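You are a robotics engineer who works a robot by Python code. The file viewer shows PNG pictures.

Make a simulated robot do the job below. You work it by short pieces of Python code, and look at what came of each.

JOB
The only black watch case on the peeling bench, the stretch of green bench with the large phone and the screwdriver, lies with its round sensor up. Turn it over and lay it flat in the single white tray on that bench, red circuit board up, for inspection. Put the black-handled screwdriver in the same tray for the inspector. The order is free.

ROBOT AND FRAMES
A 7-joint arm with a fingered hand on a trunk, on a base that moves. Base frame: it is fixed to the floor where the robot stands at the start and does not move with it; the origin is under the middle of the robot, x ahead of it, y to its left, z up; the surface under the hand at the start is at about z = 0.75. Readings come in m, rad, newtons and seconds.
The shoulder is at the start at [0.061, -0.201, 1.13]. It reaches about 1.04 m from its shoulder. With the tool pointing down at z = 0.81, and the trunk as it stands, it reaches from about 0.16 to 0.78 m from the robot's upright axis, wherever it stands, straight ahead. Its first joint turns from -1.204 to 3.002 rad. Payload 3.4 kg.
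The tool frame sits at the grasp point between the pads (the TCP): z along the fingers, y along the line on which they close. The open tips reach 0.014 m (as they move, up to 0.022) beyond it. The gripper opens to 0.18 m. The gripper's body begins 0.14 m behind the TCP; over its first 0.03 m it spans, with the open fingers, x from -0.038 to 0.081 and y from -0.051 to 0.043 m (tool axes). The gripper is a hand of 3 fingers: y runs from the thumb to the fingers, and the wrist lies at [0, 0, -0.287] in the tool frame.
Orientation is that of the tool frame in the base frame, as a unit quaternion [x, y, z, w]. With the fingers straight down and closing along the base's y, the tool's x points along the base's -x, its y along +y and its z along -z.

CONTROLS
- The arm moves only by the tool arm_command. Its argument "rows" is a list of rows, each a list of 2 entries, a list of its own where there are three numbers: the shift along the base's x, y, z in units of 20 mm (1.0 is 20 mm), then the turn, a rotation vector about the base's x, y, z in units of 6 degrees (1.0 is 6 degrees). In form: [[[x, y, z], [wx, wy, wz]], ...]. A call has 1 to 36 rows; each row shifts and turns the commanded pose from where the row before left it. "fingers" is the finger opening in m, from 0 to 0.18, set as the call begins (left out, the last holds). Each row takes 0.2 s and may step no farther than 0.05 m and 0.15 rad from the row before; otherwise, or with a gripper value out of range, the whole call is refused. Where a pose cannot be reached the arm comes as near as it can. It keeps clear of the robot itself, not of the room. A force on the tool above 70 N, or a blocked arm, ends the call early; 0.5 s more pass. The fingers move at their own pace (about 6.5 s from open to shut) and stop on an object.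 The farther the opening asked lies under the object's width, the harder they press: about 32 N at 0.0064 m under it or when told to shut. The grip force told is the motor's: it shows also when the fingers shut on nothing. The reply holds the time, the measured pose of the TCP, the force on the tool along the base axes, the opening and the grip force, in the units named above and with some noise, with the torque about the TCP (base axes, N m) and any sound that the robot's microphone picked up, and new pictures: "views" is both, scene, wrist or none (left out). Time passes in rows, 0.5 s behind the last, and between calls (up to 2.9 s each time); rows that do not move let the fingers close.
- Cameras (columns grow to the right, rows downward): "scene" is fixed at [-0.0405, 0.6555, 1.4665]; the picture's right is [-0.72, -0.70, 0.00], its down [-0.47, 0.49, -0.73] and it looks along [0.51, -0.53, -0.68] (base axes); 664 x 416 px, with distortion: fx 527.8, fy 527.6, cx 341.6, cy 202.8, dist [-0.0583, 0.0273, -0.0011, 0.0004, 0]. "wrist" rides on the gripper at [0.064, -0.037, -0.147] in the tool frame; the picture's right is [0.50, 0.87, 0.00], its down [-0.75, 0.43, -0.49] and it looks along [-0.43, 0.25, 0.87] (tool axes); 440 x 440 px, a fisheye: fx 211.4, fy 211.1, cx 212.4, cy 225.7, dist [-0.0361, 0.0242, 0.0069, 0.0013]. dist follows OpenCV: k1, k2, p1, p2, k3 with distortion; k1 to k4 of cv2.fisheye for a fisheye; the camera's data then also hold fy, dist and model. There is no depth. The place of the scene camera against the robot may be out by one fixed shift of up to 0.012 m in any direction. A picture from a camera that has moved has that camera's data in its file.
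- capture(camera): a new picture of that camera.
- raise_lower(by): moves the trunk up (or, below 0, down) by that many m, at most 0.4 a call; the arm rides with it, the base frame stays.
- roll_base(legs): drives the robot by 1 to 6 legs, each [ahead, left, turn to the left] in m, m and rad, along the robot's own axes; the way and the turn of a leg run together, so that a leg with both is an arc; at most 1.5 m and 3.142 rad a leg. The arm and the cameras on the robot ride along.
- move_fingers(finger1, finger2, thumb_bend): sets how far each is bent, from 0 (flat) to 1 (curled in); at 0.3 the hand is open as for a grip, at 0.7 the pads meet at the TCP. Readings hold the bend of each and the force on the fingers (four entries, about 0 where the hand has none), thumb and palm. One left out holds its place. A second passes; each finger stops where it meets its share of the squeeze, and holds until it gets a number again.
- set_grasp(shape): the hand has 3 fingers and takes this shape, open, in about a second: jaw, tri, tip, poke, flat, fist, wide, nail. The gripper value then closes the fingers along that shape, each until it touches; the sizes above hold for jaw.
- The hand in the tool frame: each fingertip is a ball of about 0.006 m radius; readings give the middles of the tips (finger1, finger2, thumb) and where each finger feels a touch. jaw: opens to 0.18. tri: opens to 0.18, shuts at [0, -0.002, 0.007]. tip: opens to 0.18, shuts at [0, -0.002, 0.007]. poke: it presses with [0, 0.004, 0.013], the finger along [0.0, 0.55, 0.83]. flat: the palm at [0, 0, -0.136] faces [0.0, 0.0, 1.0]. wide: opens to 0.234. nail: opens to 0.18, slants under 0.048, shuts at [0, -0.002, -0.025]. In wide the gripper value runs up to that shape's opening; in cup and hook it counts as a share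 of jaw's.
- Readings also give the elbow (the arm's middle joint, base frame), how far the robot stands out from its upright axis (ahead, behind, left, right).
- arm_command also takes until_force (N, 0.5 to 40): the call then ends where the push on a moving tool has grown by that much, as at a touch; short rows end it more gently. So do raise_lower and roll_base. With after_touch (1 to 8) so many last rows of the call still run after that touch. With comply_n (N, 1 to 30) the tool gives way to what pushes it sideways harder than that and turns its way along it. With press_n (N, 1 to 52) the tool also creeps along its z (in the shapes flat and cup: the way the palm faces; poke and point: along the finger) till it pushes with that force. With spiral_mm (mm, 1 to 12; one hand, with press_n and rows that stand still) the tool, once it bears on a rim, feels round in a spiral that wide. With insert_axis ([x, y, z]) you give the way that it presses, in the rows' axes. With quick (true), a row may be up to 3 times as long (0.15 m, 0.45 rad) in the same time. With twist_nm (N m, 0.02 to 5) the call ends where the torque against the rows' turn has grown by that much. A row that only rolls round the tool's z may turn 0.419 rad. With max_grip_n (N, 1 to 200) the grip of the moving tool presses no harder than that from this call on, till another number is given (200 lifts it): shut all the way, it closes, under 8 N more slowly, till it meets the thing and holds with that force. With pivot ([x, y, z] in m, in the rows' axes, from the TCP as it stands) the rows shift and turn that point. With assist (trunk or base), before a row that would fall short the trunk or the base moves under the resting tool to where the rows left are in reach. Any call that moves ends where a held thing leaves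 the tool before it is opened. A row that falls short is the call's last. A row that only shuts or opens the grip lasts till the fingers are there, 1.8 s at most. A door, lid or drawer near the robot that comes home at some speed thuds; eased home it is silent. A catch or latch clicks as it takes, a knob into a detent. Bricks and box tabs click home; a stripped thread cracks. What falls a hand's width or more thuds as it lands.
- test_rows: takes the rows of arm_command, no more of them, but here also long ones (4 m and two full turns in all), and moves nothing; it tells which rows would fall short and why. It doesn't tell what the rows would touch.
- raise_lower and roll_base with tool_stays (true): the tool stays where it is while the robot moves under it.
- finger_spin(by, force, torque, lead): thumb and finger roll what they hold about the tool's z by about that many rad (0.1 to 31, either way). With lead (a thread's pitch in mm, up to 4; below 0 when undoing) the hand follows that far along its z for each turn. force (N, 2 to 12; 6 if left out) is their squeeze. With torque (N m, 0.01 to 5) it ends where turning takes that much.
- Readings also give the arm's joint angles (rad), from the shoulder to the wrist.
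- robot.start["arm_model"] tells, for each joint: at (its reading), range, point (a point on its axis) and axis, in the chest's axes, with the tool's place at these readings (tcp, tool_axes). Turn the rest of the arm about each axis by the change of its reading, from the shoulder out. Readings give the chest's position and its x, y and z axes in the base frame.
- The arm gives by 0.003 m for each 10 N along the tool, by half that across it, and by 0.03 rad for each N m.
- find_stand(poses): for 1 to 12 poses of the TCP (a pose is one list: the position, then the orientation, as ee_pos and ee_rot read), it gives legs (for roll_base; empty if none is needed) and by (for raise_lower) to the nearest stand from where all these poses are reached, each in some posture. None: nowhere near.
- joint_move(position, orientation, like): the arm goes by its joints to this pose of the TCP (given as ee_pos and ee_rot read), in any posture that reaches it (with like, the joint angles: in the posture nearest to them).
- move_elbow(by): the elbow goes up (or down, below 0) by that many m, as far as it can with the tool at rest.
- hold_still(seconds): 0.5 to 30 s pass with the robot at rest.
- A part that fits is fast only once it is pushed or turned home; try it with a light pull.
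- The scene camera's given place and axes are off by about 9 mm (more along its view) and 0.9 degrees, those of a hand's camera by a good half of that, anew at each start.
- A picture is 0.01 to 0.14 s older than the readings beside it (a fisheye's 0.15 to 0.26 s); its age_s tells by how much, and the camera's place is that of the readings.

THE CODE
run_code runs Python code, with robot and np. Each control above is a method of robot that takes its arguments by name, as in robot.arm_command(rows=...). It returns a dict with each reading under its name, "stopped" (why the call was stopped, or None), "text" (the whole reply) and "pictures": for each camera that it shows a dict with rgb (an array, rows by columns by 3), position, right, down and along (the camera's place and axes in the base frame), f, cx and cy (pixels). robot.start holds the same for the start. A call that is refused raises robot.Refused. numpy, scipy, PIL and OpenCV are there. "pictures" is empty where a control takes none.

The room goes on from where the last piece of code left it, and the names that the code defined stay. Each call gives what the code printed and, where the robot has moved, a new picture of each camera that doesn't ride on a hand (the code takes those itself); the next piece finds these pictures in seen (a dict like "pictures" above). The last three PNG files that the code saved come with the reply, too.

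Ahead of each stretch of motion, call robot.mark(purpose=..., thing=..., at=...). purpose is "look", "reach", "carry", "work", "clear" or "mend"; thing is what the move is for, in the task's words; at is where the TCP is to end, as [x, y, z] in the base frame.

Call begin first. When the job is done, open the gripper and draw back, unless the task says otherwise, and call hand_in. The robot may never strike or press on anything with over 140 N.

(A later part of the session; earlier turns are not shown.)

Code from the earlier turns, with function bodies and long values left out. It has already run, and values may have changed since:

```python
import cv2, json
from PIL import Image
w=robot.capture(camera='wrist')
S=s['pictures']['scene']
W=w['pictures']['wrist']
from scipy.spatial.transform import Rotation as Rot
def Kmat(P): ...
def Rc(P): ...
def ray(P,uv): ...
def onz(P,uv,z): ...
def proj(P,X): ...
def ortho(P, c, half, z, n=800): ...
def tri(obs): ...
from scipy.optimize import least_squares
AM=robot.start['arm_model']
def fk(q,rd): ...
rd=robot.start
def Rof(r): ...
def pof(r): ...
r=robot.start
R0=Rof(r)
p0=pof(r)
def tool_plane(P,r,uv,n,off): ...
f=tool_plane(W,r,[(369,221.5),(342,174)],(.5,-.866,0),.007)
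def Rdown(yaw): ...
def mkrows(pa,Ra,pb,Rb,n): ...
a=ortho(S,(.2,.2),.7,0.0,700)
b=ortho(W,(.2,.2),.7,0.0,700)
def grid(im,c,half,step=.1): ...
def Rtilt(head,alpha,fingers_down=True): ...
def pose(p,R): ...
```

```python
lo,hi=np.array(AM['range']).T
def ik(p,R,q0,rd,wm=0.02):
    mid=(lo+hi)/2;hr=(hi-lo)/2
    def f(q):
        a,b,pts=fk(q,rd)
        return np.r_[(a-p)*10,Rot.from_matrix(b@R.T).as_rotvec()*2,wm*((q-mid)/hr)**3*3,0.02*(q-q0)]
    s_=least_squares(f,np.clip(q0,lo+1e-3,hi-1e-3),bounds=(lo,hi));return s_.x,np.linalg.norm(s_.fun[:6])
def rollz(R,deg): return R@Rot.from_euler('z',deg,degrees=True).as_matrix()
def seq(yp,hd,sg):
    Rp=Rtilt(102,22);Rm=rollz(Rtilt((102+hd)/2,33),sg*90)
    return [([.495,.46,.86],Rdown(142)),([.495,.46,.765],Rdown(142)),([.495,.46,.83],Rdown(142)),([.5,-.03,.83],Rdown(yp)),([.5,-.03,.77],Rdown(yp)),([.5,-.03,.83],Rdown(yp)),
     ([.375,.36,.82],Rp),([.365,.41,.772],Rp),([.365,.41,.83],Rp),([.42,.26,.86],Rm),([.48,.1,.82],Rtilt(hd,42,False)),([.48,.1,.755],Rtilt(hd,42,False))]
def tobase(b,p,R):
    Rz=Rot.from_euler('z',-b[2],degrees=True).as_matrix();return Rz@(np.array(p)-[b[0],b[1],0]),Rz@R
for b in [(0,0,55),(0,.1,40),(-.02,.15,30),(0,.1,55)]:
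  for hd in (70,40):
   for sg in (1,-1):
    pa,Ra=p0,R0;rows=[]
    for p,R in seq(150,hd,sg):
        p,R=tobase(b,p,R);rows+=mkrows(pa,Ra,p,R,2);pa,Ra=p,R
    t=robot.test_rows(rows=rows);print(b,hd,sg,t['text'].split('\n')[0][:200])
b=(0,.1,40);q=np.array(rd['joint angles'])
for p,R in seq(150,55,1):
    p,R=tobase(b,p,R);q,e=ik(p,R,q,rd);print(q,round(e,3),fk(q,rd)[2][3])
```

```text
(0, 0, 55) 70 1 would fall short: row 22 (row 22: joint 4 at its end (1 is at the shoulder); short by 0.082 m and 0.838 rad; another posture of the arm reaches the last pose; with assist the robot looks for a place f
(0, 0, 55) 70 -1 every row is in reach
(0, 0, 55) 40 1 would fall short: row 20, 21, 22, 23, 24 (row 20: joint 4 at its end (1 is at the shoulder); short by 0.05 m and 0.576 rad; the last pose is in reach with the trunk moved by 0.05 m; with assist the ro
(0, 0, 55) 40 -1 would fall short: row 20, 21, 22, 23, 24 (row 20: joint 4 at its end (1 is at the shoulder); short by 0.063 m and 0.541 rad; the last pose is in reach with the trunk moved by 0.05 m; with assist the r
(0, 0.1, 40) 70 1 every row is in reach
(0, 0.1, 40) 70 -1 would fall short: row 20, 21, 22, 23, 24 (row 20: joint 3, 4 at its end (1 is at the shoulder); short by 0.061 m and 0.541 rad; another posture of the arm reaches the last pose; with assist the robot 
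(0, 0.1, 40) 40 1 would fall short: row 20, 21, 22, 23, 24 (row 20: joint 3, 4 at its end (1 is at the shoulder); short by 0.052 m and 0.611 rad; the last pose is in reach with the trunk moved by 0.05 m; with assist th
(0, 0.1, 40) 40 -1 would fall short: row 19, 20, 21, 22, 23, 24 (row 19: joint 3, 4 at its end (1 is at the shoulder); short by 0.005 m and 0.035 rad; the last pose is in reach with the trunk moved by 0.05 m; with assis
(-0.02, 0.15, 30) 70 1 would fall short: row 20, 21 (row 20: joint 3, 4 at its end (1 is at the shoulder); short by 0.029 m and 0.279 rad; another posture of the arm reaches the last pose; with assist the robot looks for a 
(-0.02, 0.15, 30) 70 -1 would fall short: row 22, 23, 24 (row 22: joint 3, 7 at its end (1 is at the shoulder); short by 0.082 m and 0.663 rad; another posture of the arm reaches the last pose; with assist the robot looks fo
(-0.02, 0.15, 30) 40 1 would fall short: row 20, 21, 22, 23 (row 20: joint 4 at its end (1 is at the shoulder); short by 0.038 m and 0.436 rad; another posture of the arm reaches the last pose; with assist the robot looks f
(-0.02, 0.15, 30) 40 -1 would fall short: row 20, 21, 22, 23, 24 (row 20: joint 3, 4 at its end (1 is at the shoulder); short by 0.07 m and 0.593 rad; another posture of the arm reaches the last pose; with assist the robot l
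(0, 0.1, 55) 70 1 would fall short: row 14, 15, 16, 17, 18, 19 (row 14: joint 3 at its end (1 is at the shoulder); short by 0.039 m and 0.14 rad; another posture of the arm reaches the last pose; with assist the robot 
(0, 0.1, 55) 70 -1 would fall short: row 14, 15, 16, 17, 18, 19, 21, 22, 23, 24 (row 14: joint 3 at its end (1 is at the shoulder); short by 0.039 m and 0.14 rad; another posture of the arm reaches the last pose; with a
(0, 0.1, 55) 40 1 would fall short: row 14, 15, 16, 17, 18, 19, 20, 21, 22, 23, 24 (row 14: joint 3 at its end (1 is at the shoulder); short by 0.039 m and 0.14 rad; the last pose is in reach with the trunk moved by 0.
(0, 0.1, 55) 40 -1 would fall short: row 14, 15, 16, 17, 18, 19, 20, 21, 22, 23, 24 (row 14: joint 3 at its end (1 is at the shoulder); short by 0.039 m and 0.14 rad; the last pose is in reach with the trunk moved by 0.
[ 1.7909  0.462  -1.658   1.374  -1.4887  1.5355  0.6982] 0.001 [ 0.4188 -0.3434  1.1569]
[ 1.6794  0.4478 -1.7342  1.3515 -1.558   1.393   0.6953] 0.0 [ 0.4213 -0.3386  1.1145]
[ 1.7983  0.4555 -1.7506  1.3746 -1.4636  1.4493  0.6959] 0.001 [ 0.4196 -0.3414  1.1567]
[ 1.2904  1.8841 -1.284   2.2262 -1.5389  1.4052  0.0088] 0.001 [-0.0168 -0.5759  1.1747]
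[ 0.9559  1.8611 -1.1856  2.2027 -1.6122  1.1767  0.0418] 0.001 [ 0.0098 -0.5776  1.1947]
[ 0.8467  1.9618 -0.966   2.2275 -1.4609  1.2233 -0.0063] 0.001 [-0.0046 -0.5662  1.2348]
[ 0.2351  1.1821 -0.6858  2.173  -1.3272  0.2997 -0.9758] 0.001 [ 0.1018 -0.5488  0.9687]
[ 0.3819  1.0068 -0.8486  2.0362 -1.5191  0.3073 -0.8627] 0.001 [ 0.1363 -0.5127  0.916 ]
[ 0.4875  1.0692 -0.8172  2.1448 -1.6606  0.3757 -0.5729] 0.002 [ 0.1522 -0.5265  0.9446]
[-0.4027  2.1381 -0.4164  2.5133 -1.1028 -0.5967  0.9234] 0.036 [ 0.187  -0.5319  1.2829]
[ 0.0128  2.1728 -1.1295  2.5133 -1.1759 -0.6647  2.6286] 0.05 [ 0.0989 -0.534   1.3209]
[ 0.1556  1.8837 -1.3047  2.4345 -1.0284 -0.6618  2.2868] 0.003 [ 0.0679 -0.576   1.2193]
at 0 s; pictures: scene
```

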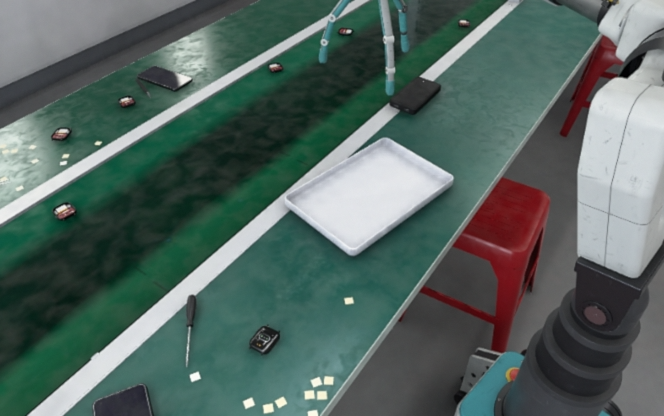

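```python
def marg(q): return np.minimum(q-lo,hi-q)
for b in [(0,0,45),(0,.1,35),(-.02,.15,30),(0,.12,25)]:
    print('base',b)
    q=np.array(rd['joint angles'])
    for nm,(p,R) in [('sd',([.495,.46,.86],Rdown(142))),('sd',([.495,.46,.765],Rdown(142))),('sdpl',([.54,.04,.77],Rdown(95))),('pick',([.365,.41,.772],Rtilt(102,22)))]:
        q,e=ik(*tobase(b,p,R),q,rd);print('  ',nm,q.round(2),round(e,3),marg(q).min().round(2))
    for hd in (-90,-45,0,70,90,110,130):
        best=None
        for q0 in ([.3,1.8,-1.2,2.3,-1.2,.5,2.3],[.3,1.8,-1.2,2.3,1.2,-.5,0],[.3,1.,-.8,2.1,-1.2,-.5,2.3],[.3,1.,-.8,2.1,1.2,.5,-.5],[1.5,.5,-1.6,2.1,-1.2,1.5,-2]):
            qq,e=ik(*tobase(b,[.48,.11,.755],Rtilt(hd,42,False)),np.array(q0),rd)
            sc=marg(qq).min()-e*10
            if best is None or sc>best[0]: best=(sc,qq,e)
        print('   place',hd,best[1].round(2),round(best[2],3),round(best[0],2))
```

```text
base (0, 0, 45)
   sd [ 1.77  0.32 -1.64  1.06 -1.49  1.55  0.62] 0.001 0.46
   sd [ 1.66  0.3  -1.71  1.04 -1.53  1.41  0.61] 0.001 0.59
   sdpl [ 1.45  1.45 -1.5   2.03 -1.68  1.42  1.29] 0.001 0.48
   pick [ 0.93  0.96 -1.32  1.94 -2.01  0.17 -0.11] 0.001 0.58
   place -90 [ 1.78  0.52 -2.21  1.48 -1.34  1.81  0.1 ] 0.001 0.18
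   place -45 [ 1.87  0.4  -2.28  1.9  -1.71  1.75 -0.08] 0.001 0.24
   place 0 [-0.16  0.01 -0.5   2.38 -0.92 -1.68  0.94] 0.003 0.11
   place 70 [ 0.07  1.78 -1.03  2.4  -0.8  -0.48  2.02] 0.003 0.08
   place 90 [-0.14  1.92 -0.49  2.23 -2.4  -0.1  -2.57] 0.002 0.27
   place 110 [ 0.61  1.7  -1.28  2.07 -0.5   0.45  1.31] 0.002 0.43
   place 130 [ 0.3   1.52 -0.76  1.82 -0.75  0.91  1.36] 0.001 0.69
base (0, 0.1, 35)
   sd [ 1.79  0.34 -1.66  1.3  -1.48  1.53  0.66] 0.001 0.47
   sd [ 1.68  0.32 -1.74  1.27 -1.55  1.39  0.65] 0.001 0.61
   sdpl [ 1.46  1.46 -1.5   2.03 -1.68  1.42  1.1 ] 0.001 0.48
   pick [ 0.63  0.97 -1.12  2.   -1.48  0.27 -0.86] 0.003 0.52
   place -90 [ 1.81  0.51 -2.23  1.63 -1.42  1.79  0.09] 0.001 0.2
   place -45 [ 1.89  0.39 -2.31  2.06 -1.81  1.74 -0.06] 0.002 0.24
   place 0 [-0.29  0.13 -0.49  2.5  -0.81 -1.56  0.88] 0.004 -0.03
   place 70 [ 0.71  1.8  -1.52  2.29 -1.17 -0.13  2.25] 0.003 0.19
   place 90 [-0.29  2.05 -0.42  2.17 -2.51 -0.31 -2.53] 0.002 0.33
   place 110 [ 0.53  1.68 -1.17  1.98 -0.54  0.64  1.24] 0.001 0.52
   place 130 [ 0.39  1.47 -0.78  1.75 -0.83  1.1   1.3 ] 0.001 0.76
base (-0.02, 0.15, 30)
   sd [ 1.79  0.35 -1.66  1.34 -1.48  1.53  0.6 ] 0.001 0.48
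   sd [ 1.68  0.34 -1.74  1.32 -1.55  1.39  0.6 ] 0.001 0.62
   sdpl [ 1.48  1.44 -1.51  1.95 -1.66  1.42  0.95] 0.001 0.57
   pick [ 0.46  0.95 -0.91  1.98 -1.33  0.44 -1.11] 0.002 0.53
   place -90 [ 1.82  0.52 -2.24  1.64 -1.49  1.79  0.01] 0.001 0.2
   place -45 [ 1.89  0.46 -2.31  2.1  -1.91  1.75 -0.15] 0.002 0.23
   place 0 [-0.33  0.   -0.33  2.51 -0.71 -1.41  0.65] 0.043 -0.43
   place 70 [ 0.1   1.89 -0.72  2.24 -2.39 -0.07 -2.58] 0.002 0.26
   place 90 [ 0.75  1.75 -1.47  2.1  -0.39  0.39  1.22] 0.002 0.39
   place 110 [ 0.47  1.62 -1.03  1.86 -0.6   0.81  1.26] 0.001 0.65
   place 130 [ 0.74  1.42 -1.09  1.63 -0.83  1.23  1.23] 0.001 0.76
base (0, 0.12, 25)
   sd [ 1.79  0.15 -1.66  1.21 -1.47  1.53  0.58] 0.001 0.48
   sd [ 1.67  0.14 -1.74  1.18 -1.54  1.4   0.57] 0.001 0.54
   sdpl [ 1.58  1.25 -1.61  1.95 -1.67  1.43  1.06] 0.001 0.56
   pick [ 0.7   0.83 -1.16  1.93 -1.45  0.41 -0.94] 0.002 0.58
   place -90 [ 1.82  0.32 -2.24  1.55 -1.42  1.78  0.01] 0.001 0.21
   place -45 [ 1.89  0.25 -2.28  2.01 -1.83  1.72 -0.14] 0.002 0.26
   place 0 [-0.21  0.15 -0.59  2.47 -0.76 -1.56  0.82] 0.003 0.01
   place 70 [-0.33  1.81 -0.19  2.28 -2.33  0.09 -2.65] 0.002 0.22
   place 90 [ 0.44  1.6  -1.03  2.08 -0.79  0.41  1.65] 0.001 0.42
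   place 110 [ 0.42  1.41 -0.8   1.85 -0.93  0.9   1.57] 0.001 0.65
   place 130 [ 0.97  1.28 -1.28  1.65 -0.91  1.21  1.35] 0.001 0.78
at 0 s; pictures: none, as the robot has not moved
```

```python
def show(r,keys=('time','stopped','ee_pos','ee_rot','wrist_force','width','finger_force','shape','bend','finger forces','fingertips','joint angles')):
    for k in keys:
        if k in r: print(k,':',r[k])
S0,W0=S,W
robot.mark(purpose='reach',thing='black-handled screwdriver',at=[.495,.46,.765])
r=robot.roll_base(legs=[[0.015,0.05,0.66]])
print(r['text'])
W1=robot.capture(camera='wrist')['pictures']['wrist'];S1=robot.capture(camera='scene')['pictures']['scene']
print(S1['position'],W1['position'])
Image.fromarray(W1['rgb']).resize((880,880),Image.LANCZOS).save('w.png')
Image.fromarray(grid(ortho(W1,(.43,.46),.13,.756,1000),(.43,.46),.13,.05)).save('z.png')
```

```text
time: 2.3
ee_pos: [0.4556, 0.3496, 0.9993]
ee_rot: [-0.323, 0.946, 0.001, -0.002]
wrist_force: [0.2, 1.7, 0.1]
ft_torque: [-0.01, 0.04, 0.01]
width: 0.18
finger_force: 0.1
shape: jaw
bend: [0.3, 0.3, 0.3]
finger forces: [0.1, 0.0, 0.0, 0.1, 0.0, 0.0]
fingertips: [[0.0827, 0.0476, 0.0072], [-0.0832, 0.0481, 0.007], [0.0009, -0.0955, 0.0065]]
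joint angles: [1.695, 0.445, -1.122, 1.545, -1.6, 2.011, 2.66]
elbow: [0.5396, 0.039, 1.1368]
trunk travel left (down, up): [-0.239, 0.304]
robot x, y, heading: [-0.0028, 0.0505, 0.659]
stands out: [0.657, 0.286, 0.259, 0.427]
chest position: [0.0355, 0.0772, 1.1329]
chest axes: [[0.7838, 0.6046, -0.1416], [-0.6104, 0.7921, 0.003], [0.114, 0.0841, 0.9899]]
[-0.0405  0.6555  1.4665] [0.4283 0.2817 1.1473]
at 2 s; pictures: scene, w.png, z.png
```

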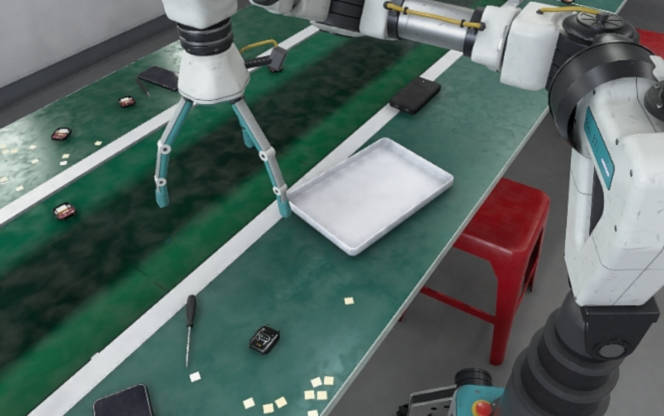

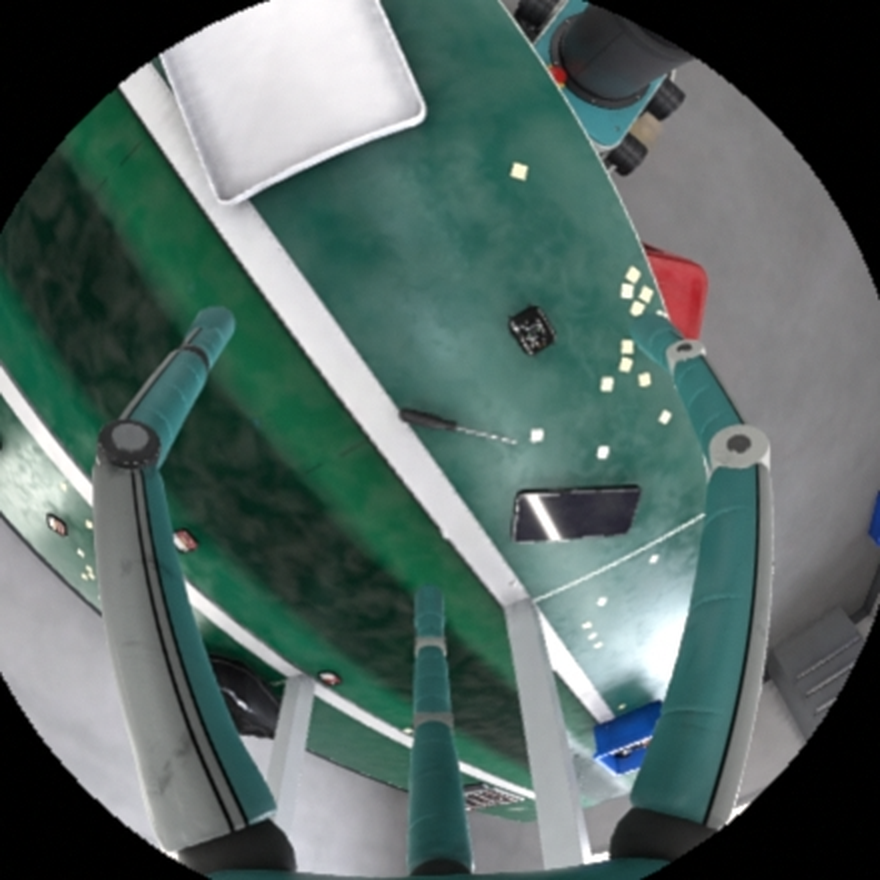

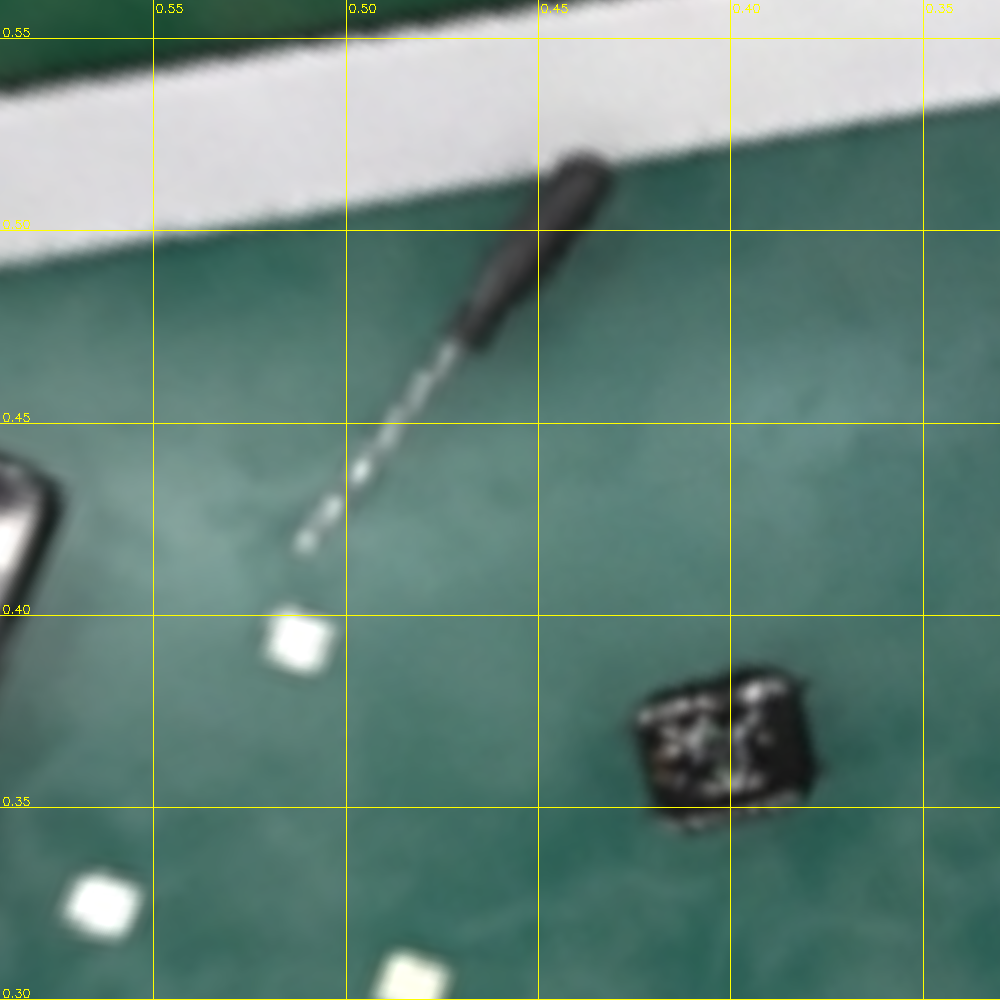

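```python
from scipy.spatial.transform import Slerp
from scipy.interpolate import PchipInterpolator
from scipy.ndimage import gaussian_filter1d
LOG=[(robot.start,W0,S0),(r,W1,S1)]
def path(r,wps,v=0.03,wv=0.11,n=None,smooth=0.06):
    ps=[pof(r)]+[np.array(p,float) for p,_ in wps];Rs=[Rof(r)]+[R for _,R in wps]
    d=[max(np.linalg.norm(ps[i+1]-ps[i])/v,Rot.from_matrix(Rs[i+1]@Rs[i].T).magnitude()/wv,1e-3) for i in range(len(wps))]
    T=np.r_[0,np.cumsum(d)];n=n or int(min(36,np.ceil(T[-1]+2)))
    w_=np.ones(n)
    if n>=5: w_[0]=w_[-1]=.3;w_[1]=w_[-2]=.7
    s_=np.r_[0,np.cumsum(w_)]/w_.sum()*T[-1];s_=np.clip(s_,0,T[-1])
    P=PchipInterpolator(T,np.array(ps))(s_) if len(ps)>2 else ps[0]+np.outer(s_/T[-1],ps[1]-ps[0])
    Q=Slerp(T,Rot.from_matrix(np.array(Rs)))(s_)
    return [[((P[i+1]-P[i])/.02).tolist(),(np.degrees((Q[i+1]*Q[i].inv()).as_rotvec())/6).tolist()] for i in range(n)]
def snap(r):
    W_=robot.capture(camera='wrist')['pictures']['wrist'];S_=robot.capture(camera='scene')['pictures']['scene']
    LOG.append((r,W_,S_));return W_,S_
def crop(P,X,half,sc):
    u,v=proj(P,X)[0];M=np.array([[sc,0,-(u-half)*sc],[0,sc,-(v-half)*sc]])
    return cv2.warpAffine(P['rgb'],M,(2*half*sc,2*half*sc),flags=cv2.INTER_CUBIC)
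Rs_=Rdown(143)
tgt=np.array([.497,.453,.815])+Rs_[:,1]*0.0045
rows=path(r,[(tgt+[-.005,-.012,.06],Rdown(130)),(tgt,Rs_)])
print(len(rows),robot.test_rows(rows=rows)['text'])
r=robot.arm_command(rows=rows,fingers=0.055);show(r)
W2,S2=snap(r)
Image.fromarray(W2['rgb']).resize((880,880),Image.LANCZOS).save('w.png')
Image.fromarray(grid(ortho(W2,(.43,.46),.13,.756,1000),(.43,.46),.13,.05)).save('z.png')
```

```text
19 every row is in reach
fingertips at the last pose, as now bent (base frame): [[0.529, 0.362, 0.809], [0.397, 0.463, 0.81], [0.55, 0.527, 0.81]]
time : 7.3
stopped : None
ee_pos : [0.4921, 0.4502, 0.8166]
ee_rot : [0.948, -0.32, -0.003, -0.001]
wrist_force : [0.5, 0.6, 0.0]
width : 0.054
finger_force : 0.2
shape : jaw
bend : [0.58, 0.58, 0.58]
finger forces : [0.0, 0.0, 0.0, 0.0, 0.0, 0.1]
fingertips : [[0.0288, 0.0168, 0.0066], [-0.0289, 0.0167, 0.0076], [-0.0005, -0.0327, 0.0072]]
joint angles : [1.656, 0.3, -1.546, 1.206, -1.621, 1.559, 0.639]
at 7 s; pictures: scene, w.png, z.png
```

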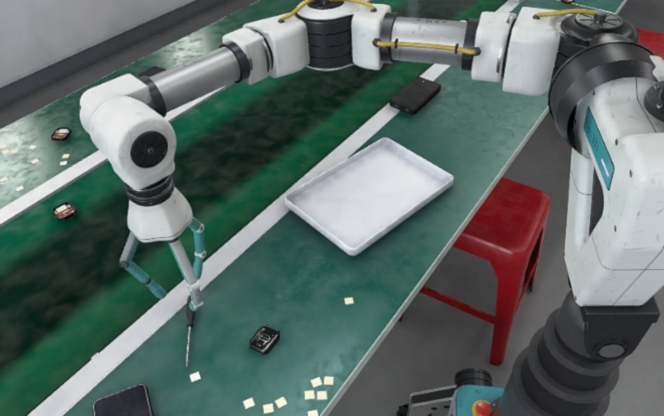

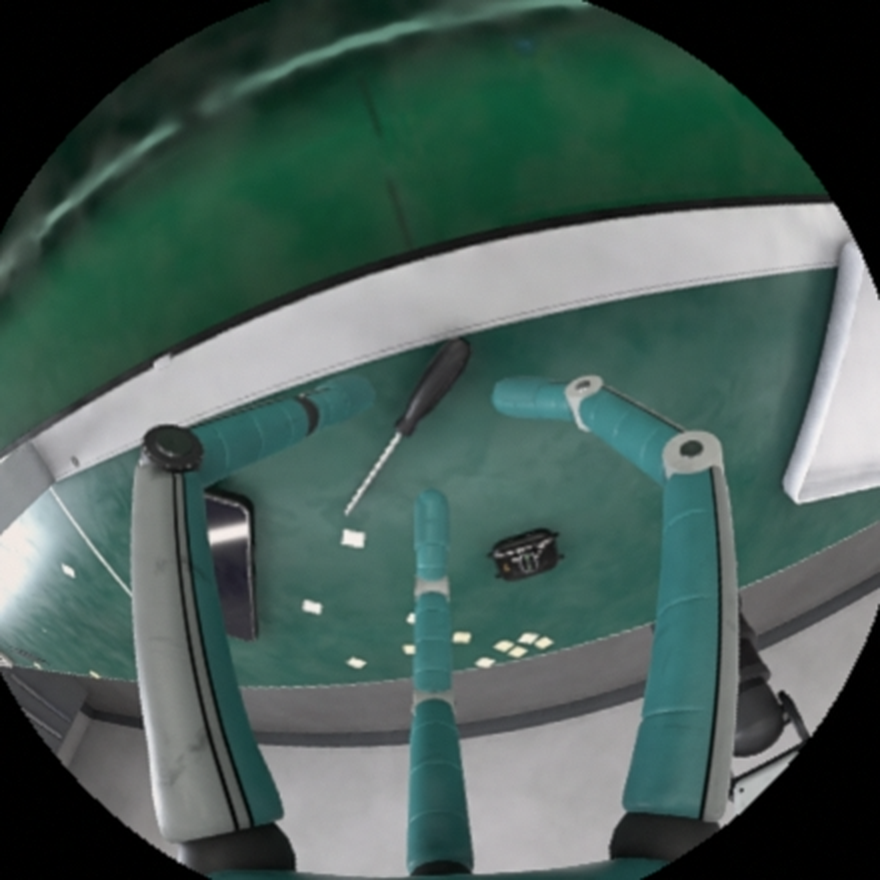

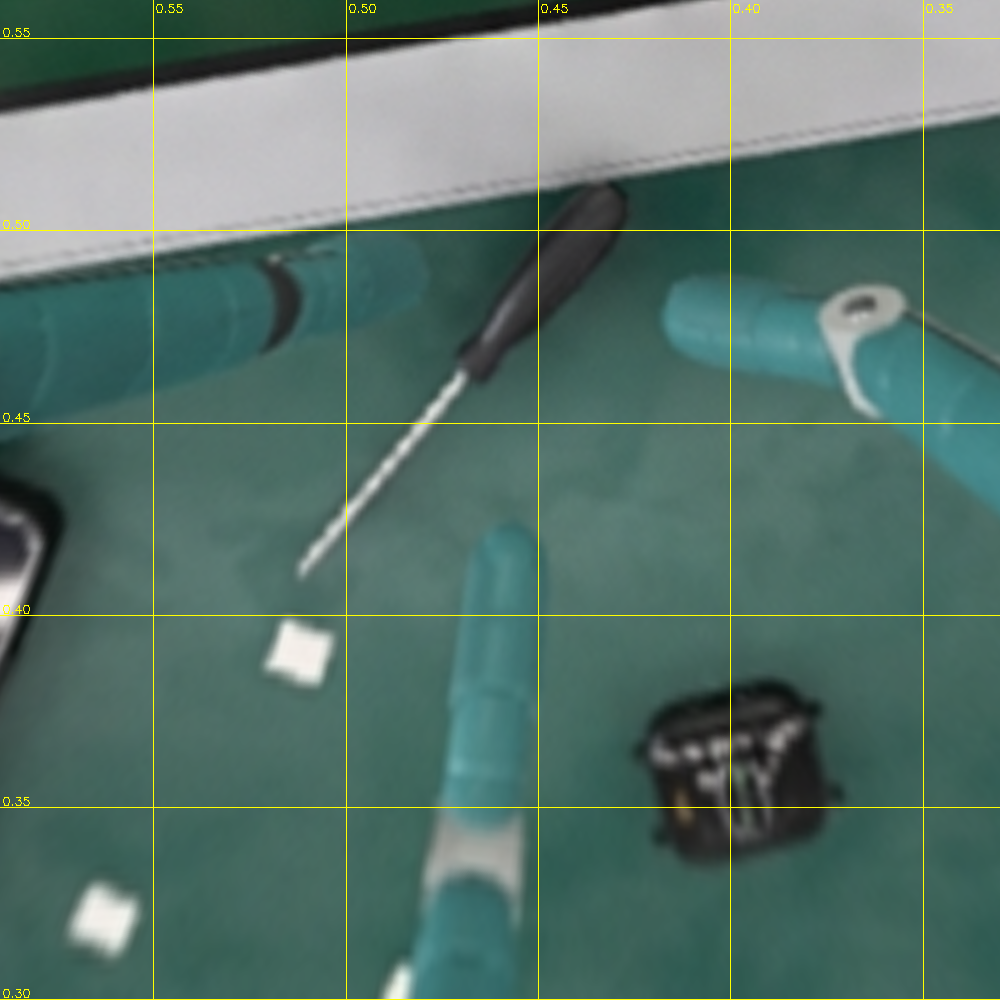

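```python
from scipy import ndimage as ndi
def blob(P,uv,rad=7):
    u,v=int(round(uv[0])),int(round(uv[1]));g=P['rgb'][v-rad:v+rad+1,u-rad:u+rad+1,0].astype(float)
    bg=np.percentile(g,20);m=g>(bg+g.max())/2;L,n=ndi.label(m)
    cs=ndi.center_of_mass(m,L,range(1,n+1));k=np.argmin([np.hypot(c[0]-rad,c[1]-rad) for c in cs])+1
    mm=ndi.binary_dilation(L==k);c=ndi.center_of_mass(np.clip(g-bg,0,None)*mm)
    return np.array([u-rad+c[1],v-rad+c[0]])
obs={'a':[(-1,(348.5,300.3)),(0,(372,153.7)),(1,(259.5,85.5))],
 'b':[(-1,(194.8,376.3)),(0,(398,226.5)),(1,(268.5,217.5)),(2,(176.5,269))],
 'c':[(1,(301.5,226)),(2,(156,303.3)),(0,(416,216.5))],
 'd':[(-1,(248.5,402.5)),(1,(303.5,191.7)),(0,(412,198))],
 'e':[(-1,(281,401.7)),(1,(313.5,173)),(2,(231,318.5))],
 'f':[(1,(332.5,208.5)),(2,(178.5,331.3))],
 'g':[(-1,(328.5,380.5)),(1,(316.5,137)),(2,(264,319))]}
def cam(i): return S0 if i<0 else LOG[i][1]
obs={k:[(i,blob(cam(i),uv)) for i,uv in o] for k,o in obs.items()}
def adjW(P,r_,x):
    R=Rof(r_);Q=dict(P);D=Rot.from_rotvec(R@x[3:6]).as_matrix()
    Q['position']=P['position']+R@x[:3]
    for k in('right','down','along'):Q[k]=D@P[k]
    return Q
def adjS(P,x):
    Q=dict(P);D=Rot.from_rotvec(x[3:6]).as_matrix();Q['position']=P['position']+x[:3]
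    for k in('right','down','along'):Q[k]=D@P[k]
    return Q
def tips(r_): return np.array(r_['fingertips'])@Rof(r_).T+pof(r_)
keys=list(obs)
def res(x):
    o=[x[:3]/.003,x[3:6]/.005,x[6:9]/.007,x[9:12]/.009]
    for j,k in enumerate(keys):
        X=np.r_[x[13+2*j:15+2*j],x[12]]
        for i,uv in obs[k]:
            P=adjS(S0,x[6:12]) if i<0 else adjW(LOG[i][1],LOG[i][0],x[:6])
            o.append((proj(P,X)[0]-uv)/.5)
    return np.concatenate(o)
x0=np.r_[np.zeros(12),.75,np.concatenate([onz(cam(obs[k][0][0]),obs[k][0][1],.75)[:2] for k in keys])]
sol=least_squares(res,x0);xs=sol.x;sd_=np.sqrt(np.diag(np.linalg.inv(sol.jac.T@sol.jac)))
print(xs[:13],sd_[:13],np.abs(sol.fun[12:]).max()*.5)
def CW(i): return adjW(LOG[i][1],LOG[i][0],xs[:6])
def CS(i): return adjS(LOG[i][2],xs[6:12])
zt=xs[12]
def mark(P,X,half,sc,pts):
    im=crop(P,X,half,sc);u,v=proj(P,X)[0]
    for a,b in proj(P,pts): cv2.circle(im,(int((a-u+half)*sc),int((b-v+half)*sc)),3,(255,0,0),-1)
    return im
Image.fromarray(np.hstack([mark(CS(2),pof(r)+[0,0,.04],60,6,tips(r)),mark(CW(2),pof(r),60,6,tips(r))])).save('s.png')
Image.fromarray(np.hstack([grid(ortho(P,(.47,.47),.07,zt+.0065,600),(.47,.47),.07,.02) for P in (CS(0),CW(1),CW(2))])).save('z.png')
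Image.fromarray(np.hstack([grid(ortho(P,(.365,.405),.04,zt+.005,600),(.365,.405),.04,.02) for P in (CS(0),CW(1),CW(2))])).save('w.png')
```

```text
[ 0.0059 -0.001  -0.0005 -0.0007 -0.0075 -0.0087 -0.0019 -0.0053 -0.0027 -0.0095 -0.0031 -0.0073  0.7524] [0.0016 0.0011 0.0028 0.0029 0.0031 0.002  0.0047 0.0045 0.0047 0.0055 0.0061 0.0044 0.0032] 3.436547891746386
at 7 s; pictures: s.png, z.png, w.png
```

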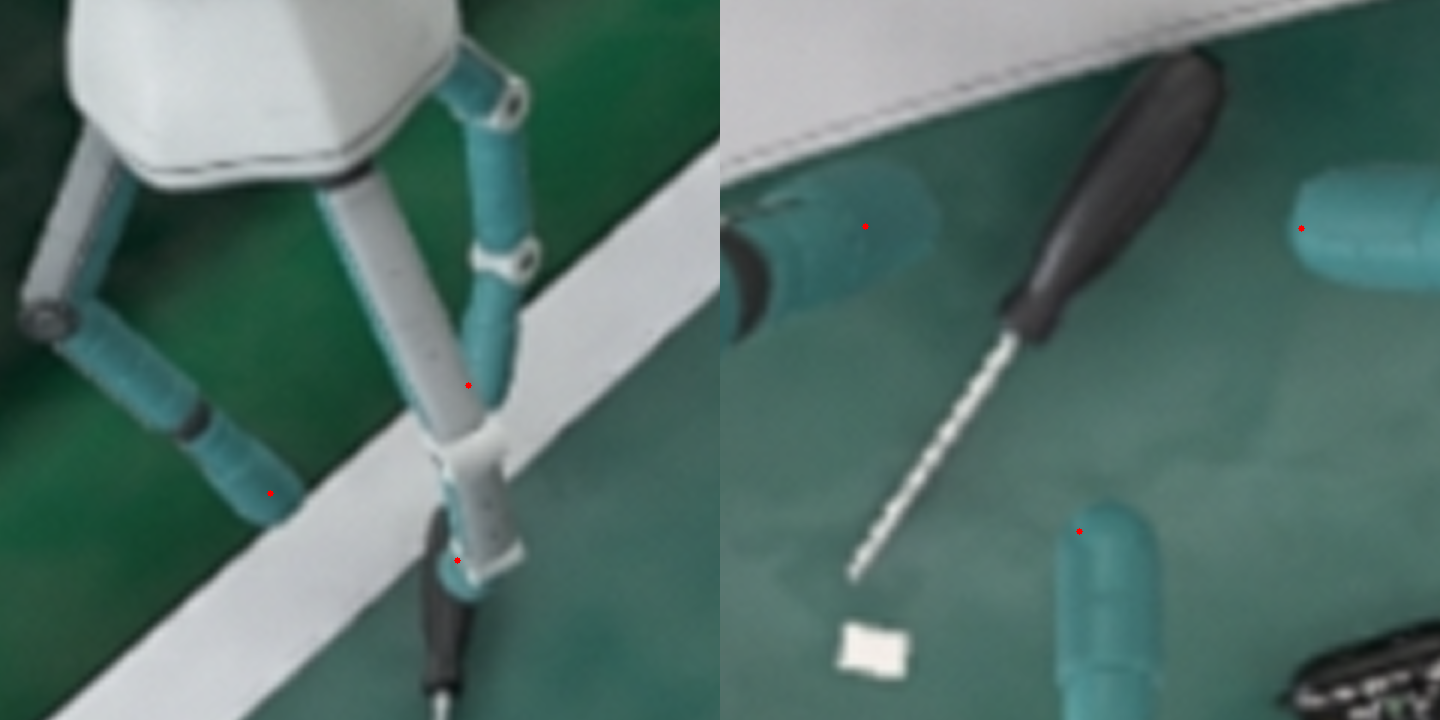

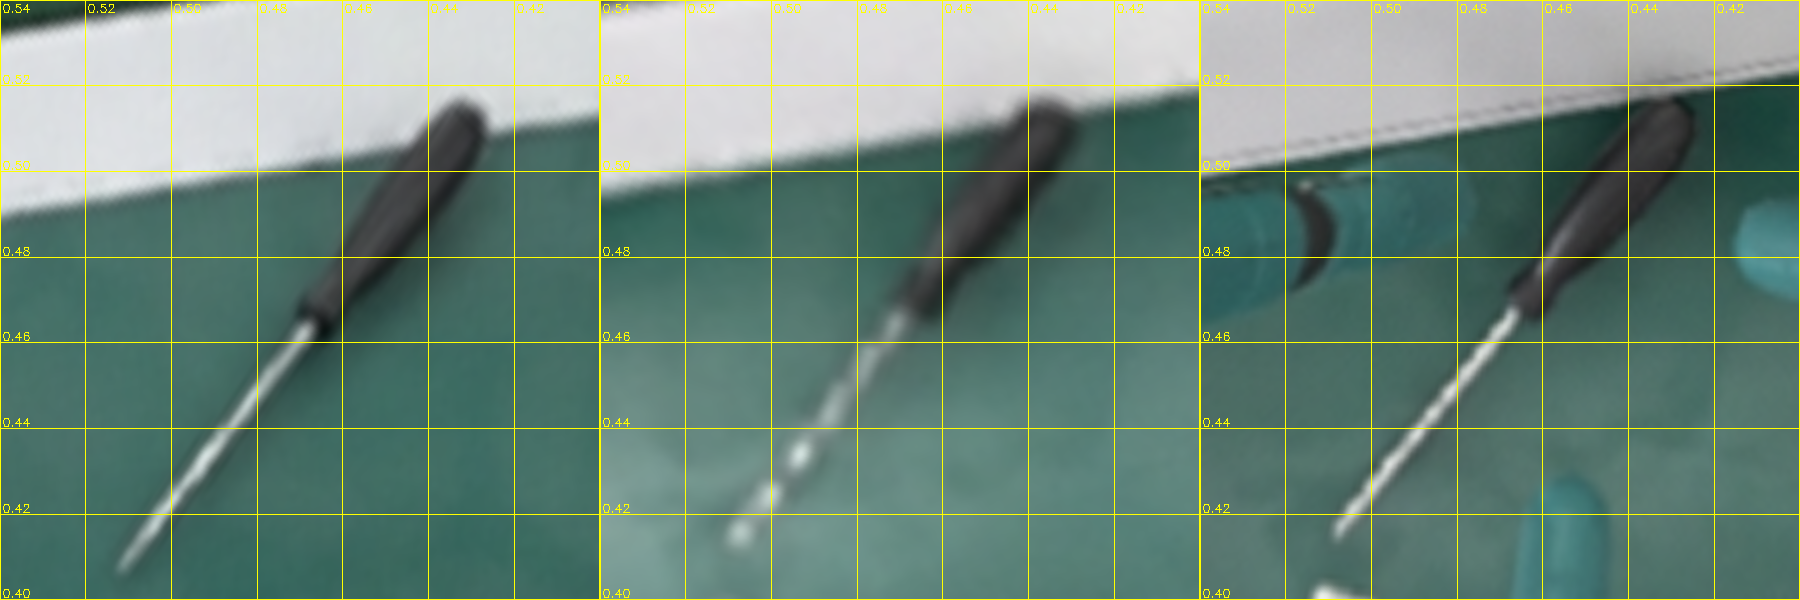

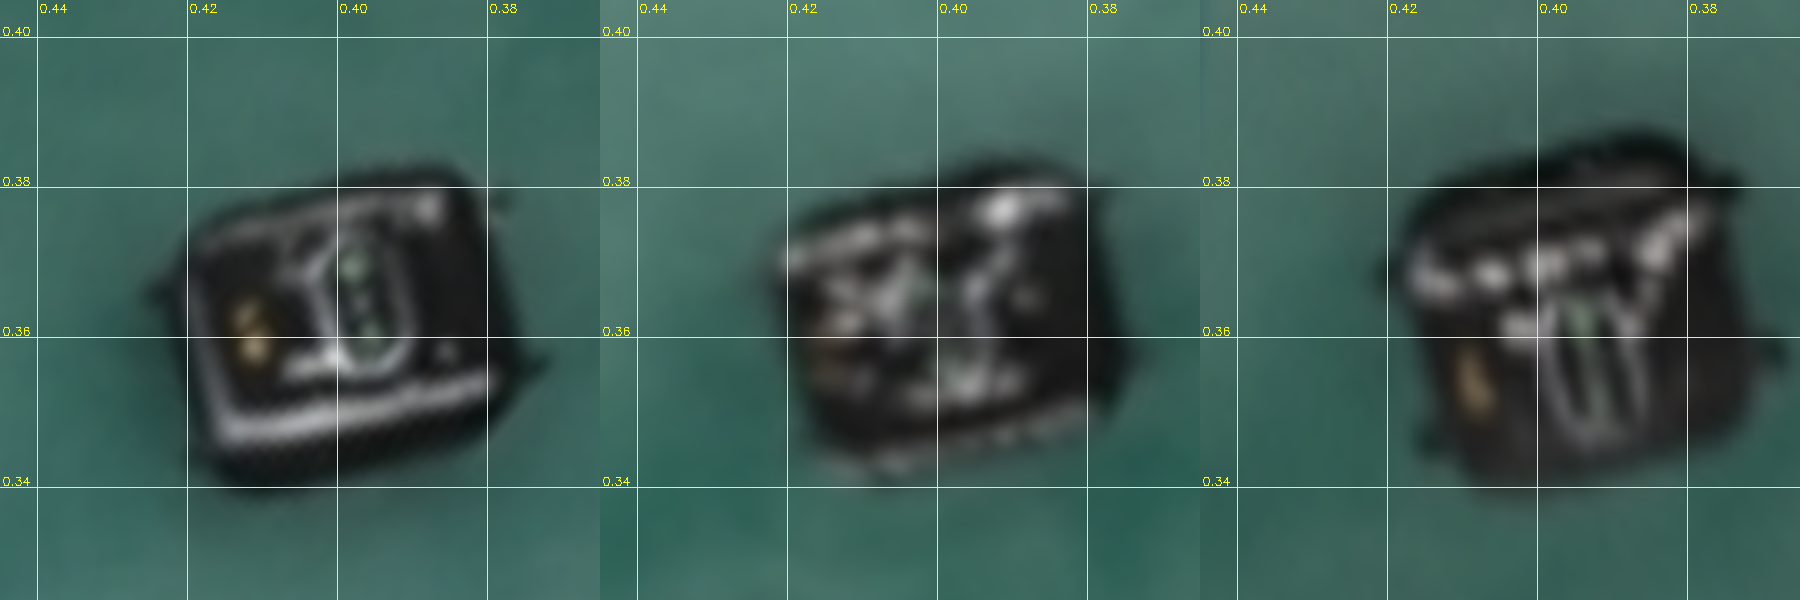

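```python
cw=proj(CW(2),pof(r))[0];cs=proj(CS(2),pof(r)+[0,0,.04])[0]
tipobs=[('W',2,2,cw+(np.array([893,215])-[1080,360])/6),('W',2,0,cw+(np.array([1335,228])-[1080,360])/6),('W',2,1,cw+(np.array([1107,545])-[1080,360])/6),
('S',2,2,cs+(np.array([268,492])-360)/6),('S',2,0,cs+(np.array([485,385])-360)/6),('S',2,1,cs+(np.array([463,572])-360)/6),
('S',0,0,np.array([300+810/9-.5,826/9-.5])),('S',0,1,np.array([300+205/9-.5,540/9-.5])),('S',0,2,np.array([300+947/9-.5,440/9-.5]))]
def res(x):
    o=[x[:3]/.003,x[3:6]/.005,x[6:9]/.007,x[9:12]/.009]
    n=13+2*len(keys);e=x[n:].reshape(3,3);o.append(e.ravel()/.002)
    for j,k in enumerate(keys):
        X=np.r_[x[13+2*j:15+2*j],x[12]]
        for i,uv in obs[k]:
            P=adjS(S0,x[6:12]) if i<0 else adjW(LOG[i][1],LOG[i][0],x[:6]+np.r_[0,0,0,e[i]])
            o.append((proj(P,X)[0]-uv)/.5)
    for c,i,j,uv in tipobs:
        P=adjS(S0,x[6:12]) if c=='S' else adjW(LOG[i][1],LOG[i][0],x[:6])
        o.append((proj(P,tips(LOG[i][0])[j])[0]-uv)/1.)
    return np.concatenate(o)
sol=least_squares(res,np.r_[x0,np.zeros(9)],loss='cauchy',f_scale=2,x_scale=.003);xs=sol.x;sd_=np.sqrt(np.diag(np.linalg.inv(sol.jac.T@sol.jac)))
print(xs[:13],sd_[:13]);print(sol.fun[21:].reshape(-1,2).round(1).tolist());zt=xs[12]
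Image.fromarray(np.hstack([grid(ortho(P,(.47,.47),.07,zt+.0065,600),(.47,.47),.07,.02) for P in (CS(0),CW(1),CW(2))])).save('z.png')
Image.fromarray(np.hstack([grid(ortho(P,(.365,.405),.04,zt+.005,600),(.365,.405),.04,.02) for P in (CS(0),CW(1),CW(2))])).save('w.png')
print('thumb knuckles',tool_plane(CS(2),r,[cs+(np.array(u)-360)/6 for u in [(50,320),(192,422),(268,492),(112,150)]],(1,0,0),-.004))
print('thumb knuckles W',tool_plane(CW(2),r,[(87,221),(155,207)],(1,0,0),.007))
f=tool_plane(CW(2),r,[(345.5,224),(292.5,192)],(.5,-.866,0),.007);print('f1',f,f@[.866,.5,0])
```

```text
[ 0.001  -0.0035  0.0034 -0.0044  0.0002 -0.0064 -0.     -0.0057  0.0023 -0.0087  0.0004 -0.0038  0.7513] [0.001  0.0008 0.0016 0.0029 0.0029 0.0033 0.0043 0.0042 0.0046 0.0049 0.0054 0.0036 0.0015]
[[0.1, -0.0], [0.0, -0.2], [-0.2, 0.2], [-0.3, -0.1], [0.0, -0.0], [0.6, 0.1], [0.3, -0.3], [0.4, -0.0], [0.1, -0.3], [0.0, 0.3], [-0.0, 0.0], [0.0, 0.1], [-0.3, -0.2], [0.1, 0.0], [0.0, 0.0], [-0.1, -0.2], [0.1, -0.1], [-0.1, -0.1], [-0.1, 0.0], [-0.5, 0.2], [15.0, 4.0], [-0.9, 1.5], [0.2, -0.5], [-0.3, -1.3], [2.0, 0.8], [-1.3, 0.7], [0.6, -1.4], [-0.2, -0.6], [0.5, -0.4], [-0.2, 0.5]]
thumb knuckles [[-0.004  -0.0698 -0.0721]
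 [-0.004  -0.0461 -0.0296]
 [-0.004  -0.0341  0.0007]
 [-0.004  -0.0411 -0.1268]]
thumb knuckles W [[ 0.007  -0.0677 -0.0751]
 [ 0.007  -0.0445 -0.0371]]
f1 [[ 0.0609  0.0271 -0.0752]
 [ 0.0532  0.0226 -0.027 ]] [0.0663 0.0574]
at 7 s; pictures: z.png, w.png
```

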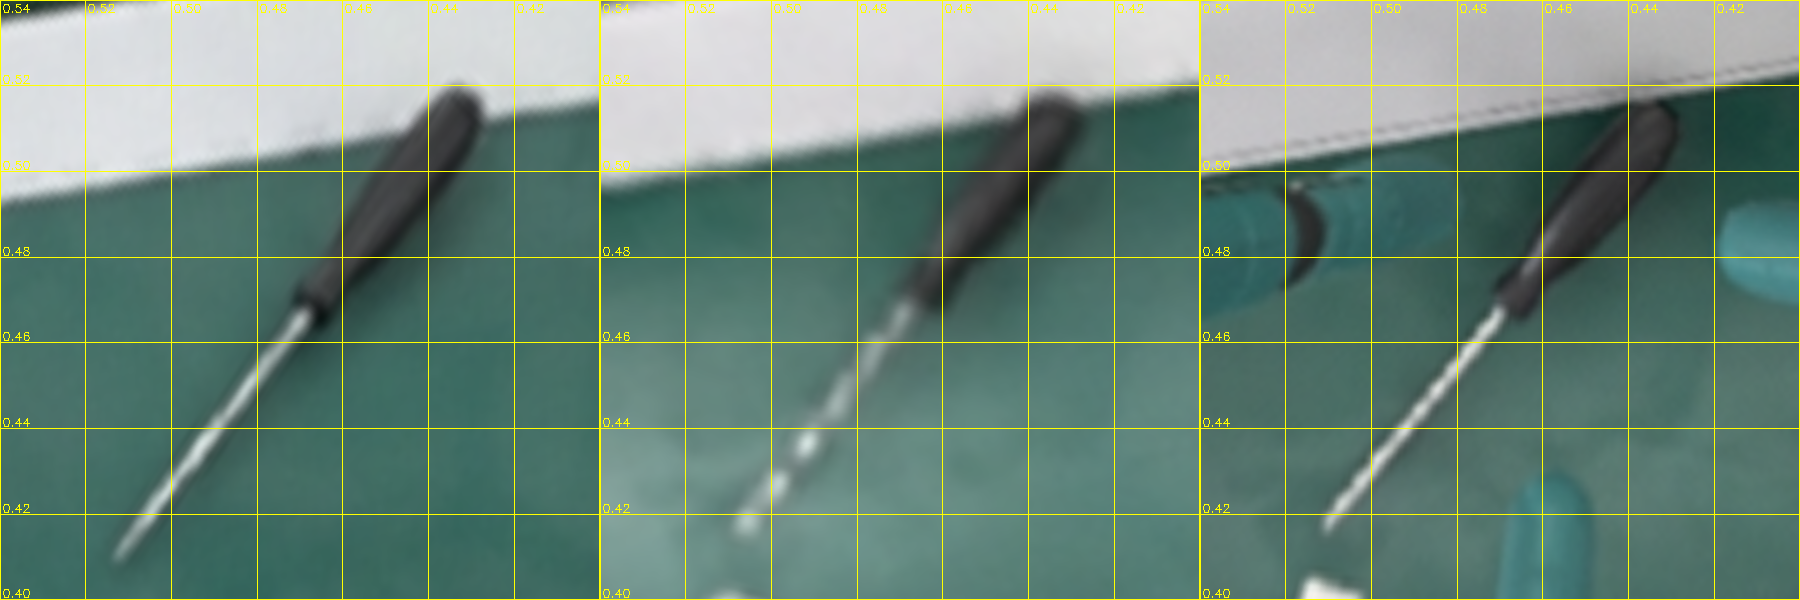

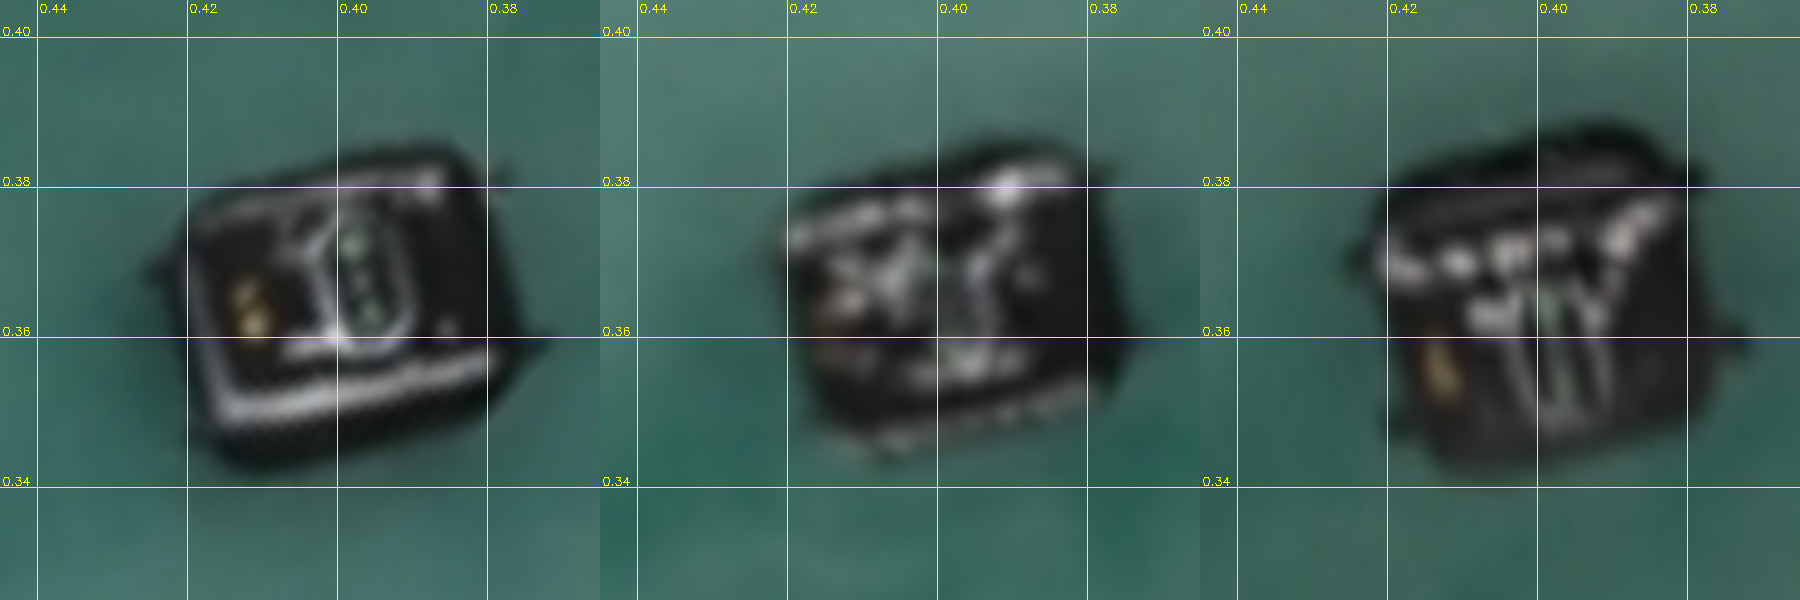

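```python
Rs_=Rdown(143.5)
g=np.array([.495,.447,0])+Rs_[:,1]*0.0043
robot.mark(purpose='reach',thing='black-handled screwdriver',at=[g[0],g[1],.765])
r=robot.arm_command(rows=path(r,[(g+[0,0,.773],Rs_)],n=5),fingers=0.038);show(r,('ee_pos','ee_rot','wrist_force','width','stopped'))
r=robot.arm_command(rows=mkrows(pof(r),Rof(r),pof(r)-[0,0,.014],Rof(r),10),until_force=2.0);print(r['text'])
W3,S3=snap(r)
Image.fromarray(np.hstack([mark(CS(-1),pof(r),45,8,tips(r)),mark(CW(-1),pof(r),60,6,tips(r))])).save('s.png')
```

```text
ee_pos : [0.4918, 0.4439, 0.7738]
ee_rot : [0.951, -0.31, 0.002, -0.002]
wrist_force : [1.0, -1.0, -0.8]
width : 0.0382
stopped : None
time: 10.9
ee_pos: [0.4915, 0.4438, 0.7643]
ee_rot: [0.951, -0.31, 0.002, -0.001]
wrist_force: [-0.6, 1.1, 1.5]
ft_torque: [-0.02, 0.03, 0.02]
width: 0.0391
finger_force: 0.1
shape: jaw
bend: [0.62, 0.62, 0.61]
finger forces: [0.2, 1.0, 0.0, 0.0, 0.4, 0.0]
fingertips: [[0.0223, 0.0127, 0.0067], [-0.0214, 0.013, 0.0069], [0.0005, -0.0242, 0.0071]]
touch: [-, [-0.0216, 0.0131, 0.014], [0.0039, -0.0288, 0.0131]]
joint angles: [1.592, 0.311, -1.578, 1.218, -1.67, 1.491, 0.628]
elbow: [0.5192, 0.0893, 1.0853]
joints allow a turn about the tool's z of: [2.443, -3.491]
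trunk travel left (down, up): [-0.239, 0.303]
robot x, y, heading: [-0.003, 0.0506, 0.659]
stands out: [0.731, 0.286, 0.259, 0.363]
chest position: [0.0355, 0.0777, 1.1324]
chest axes: [[0.7842, 0.6042, -0.1416], [-0.61, 0.7924, 0.0026], [0.1138, 0.0844, 0.9899]]
stopped in row 9: the force on the tool changed by as much as was asked; the commanded pose now lies on the row's line, as far along as the tool got
at 11 s; pictures: scene, s.png
```

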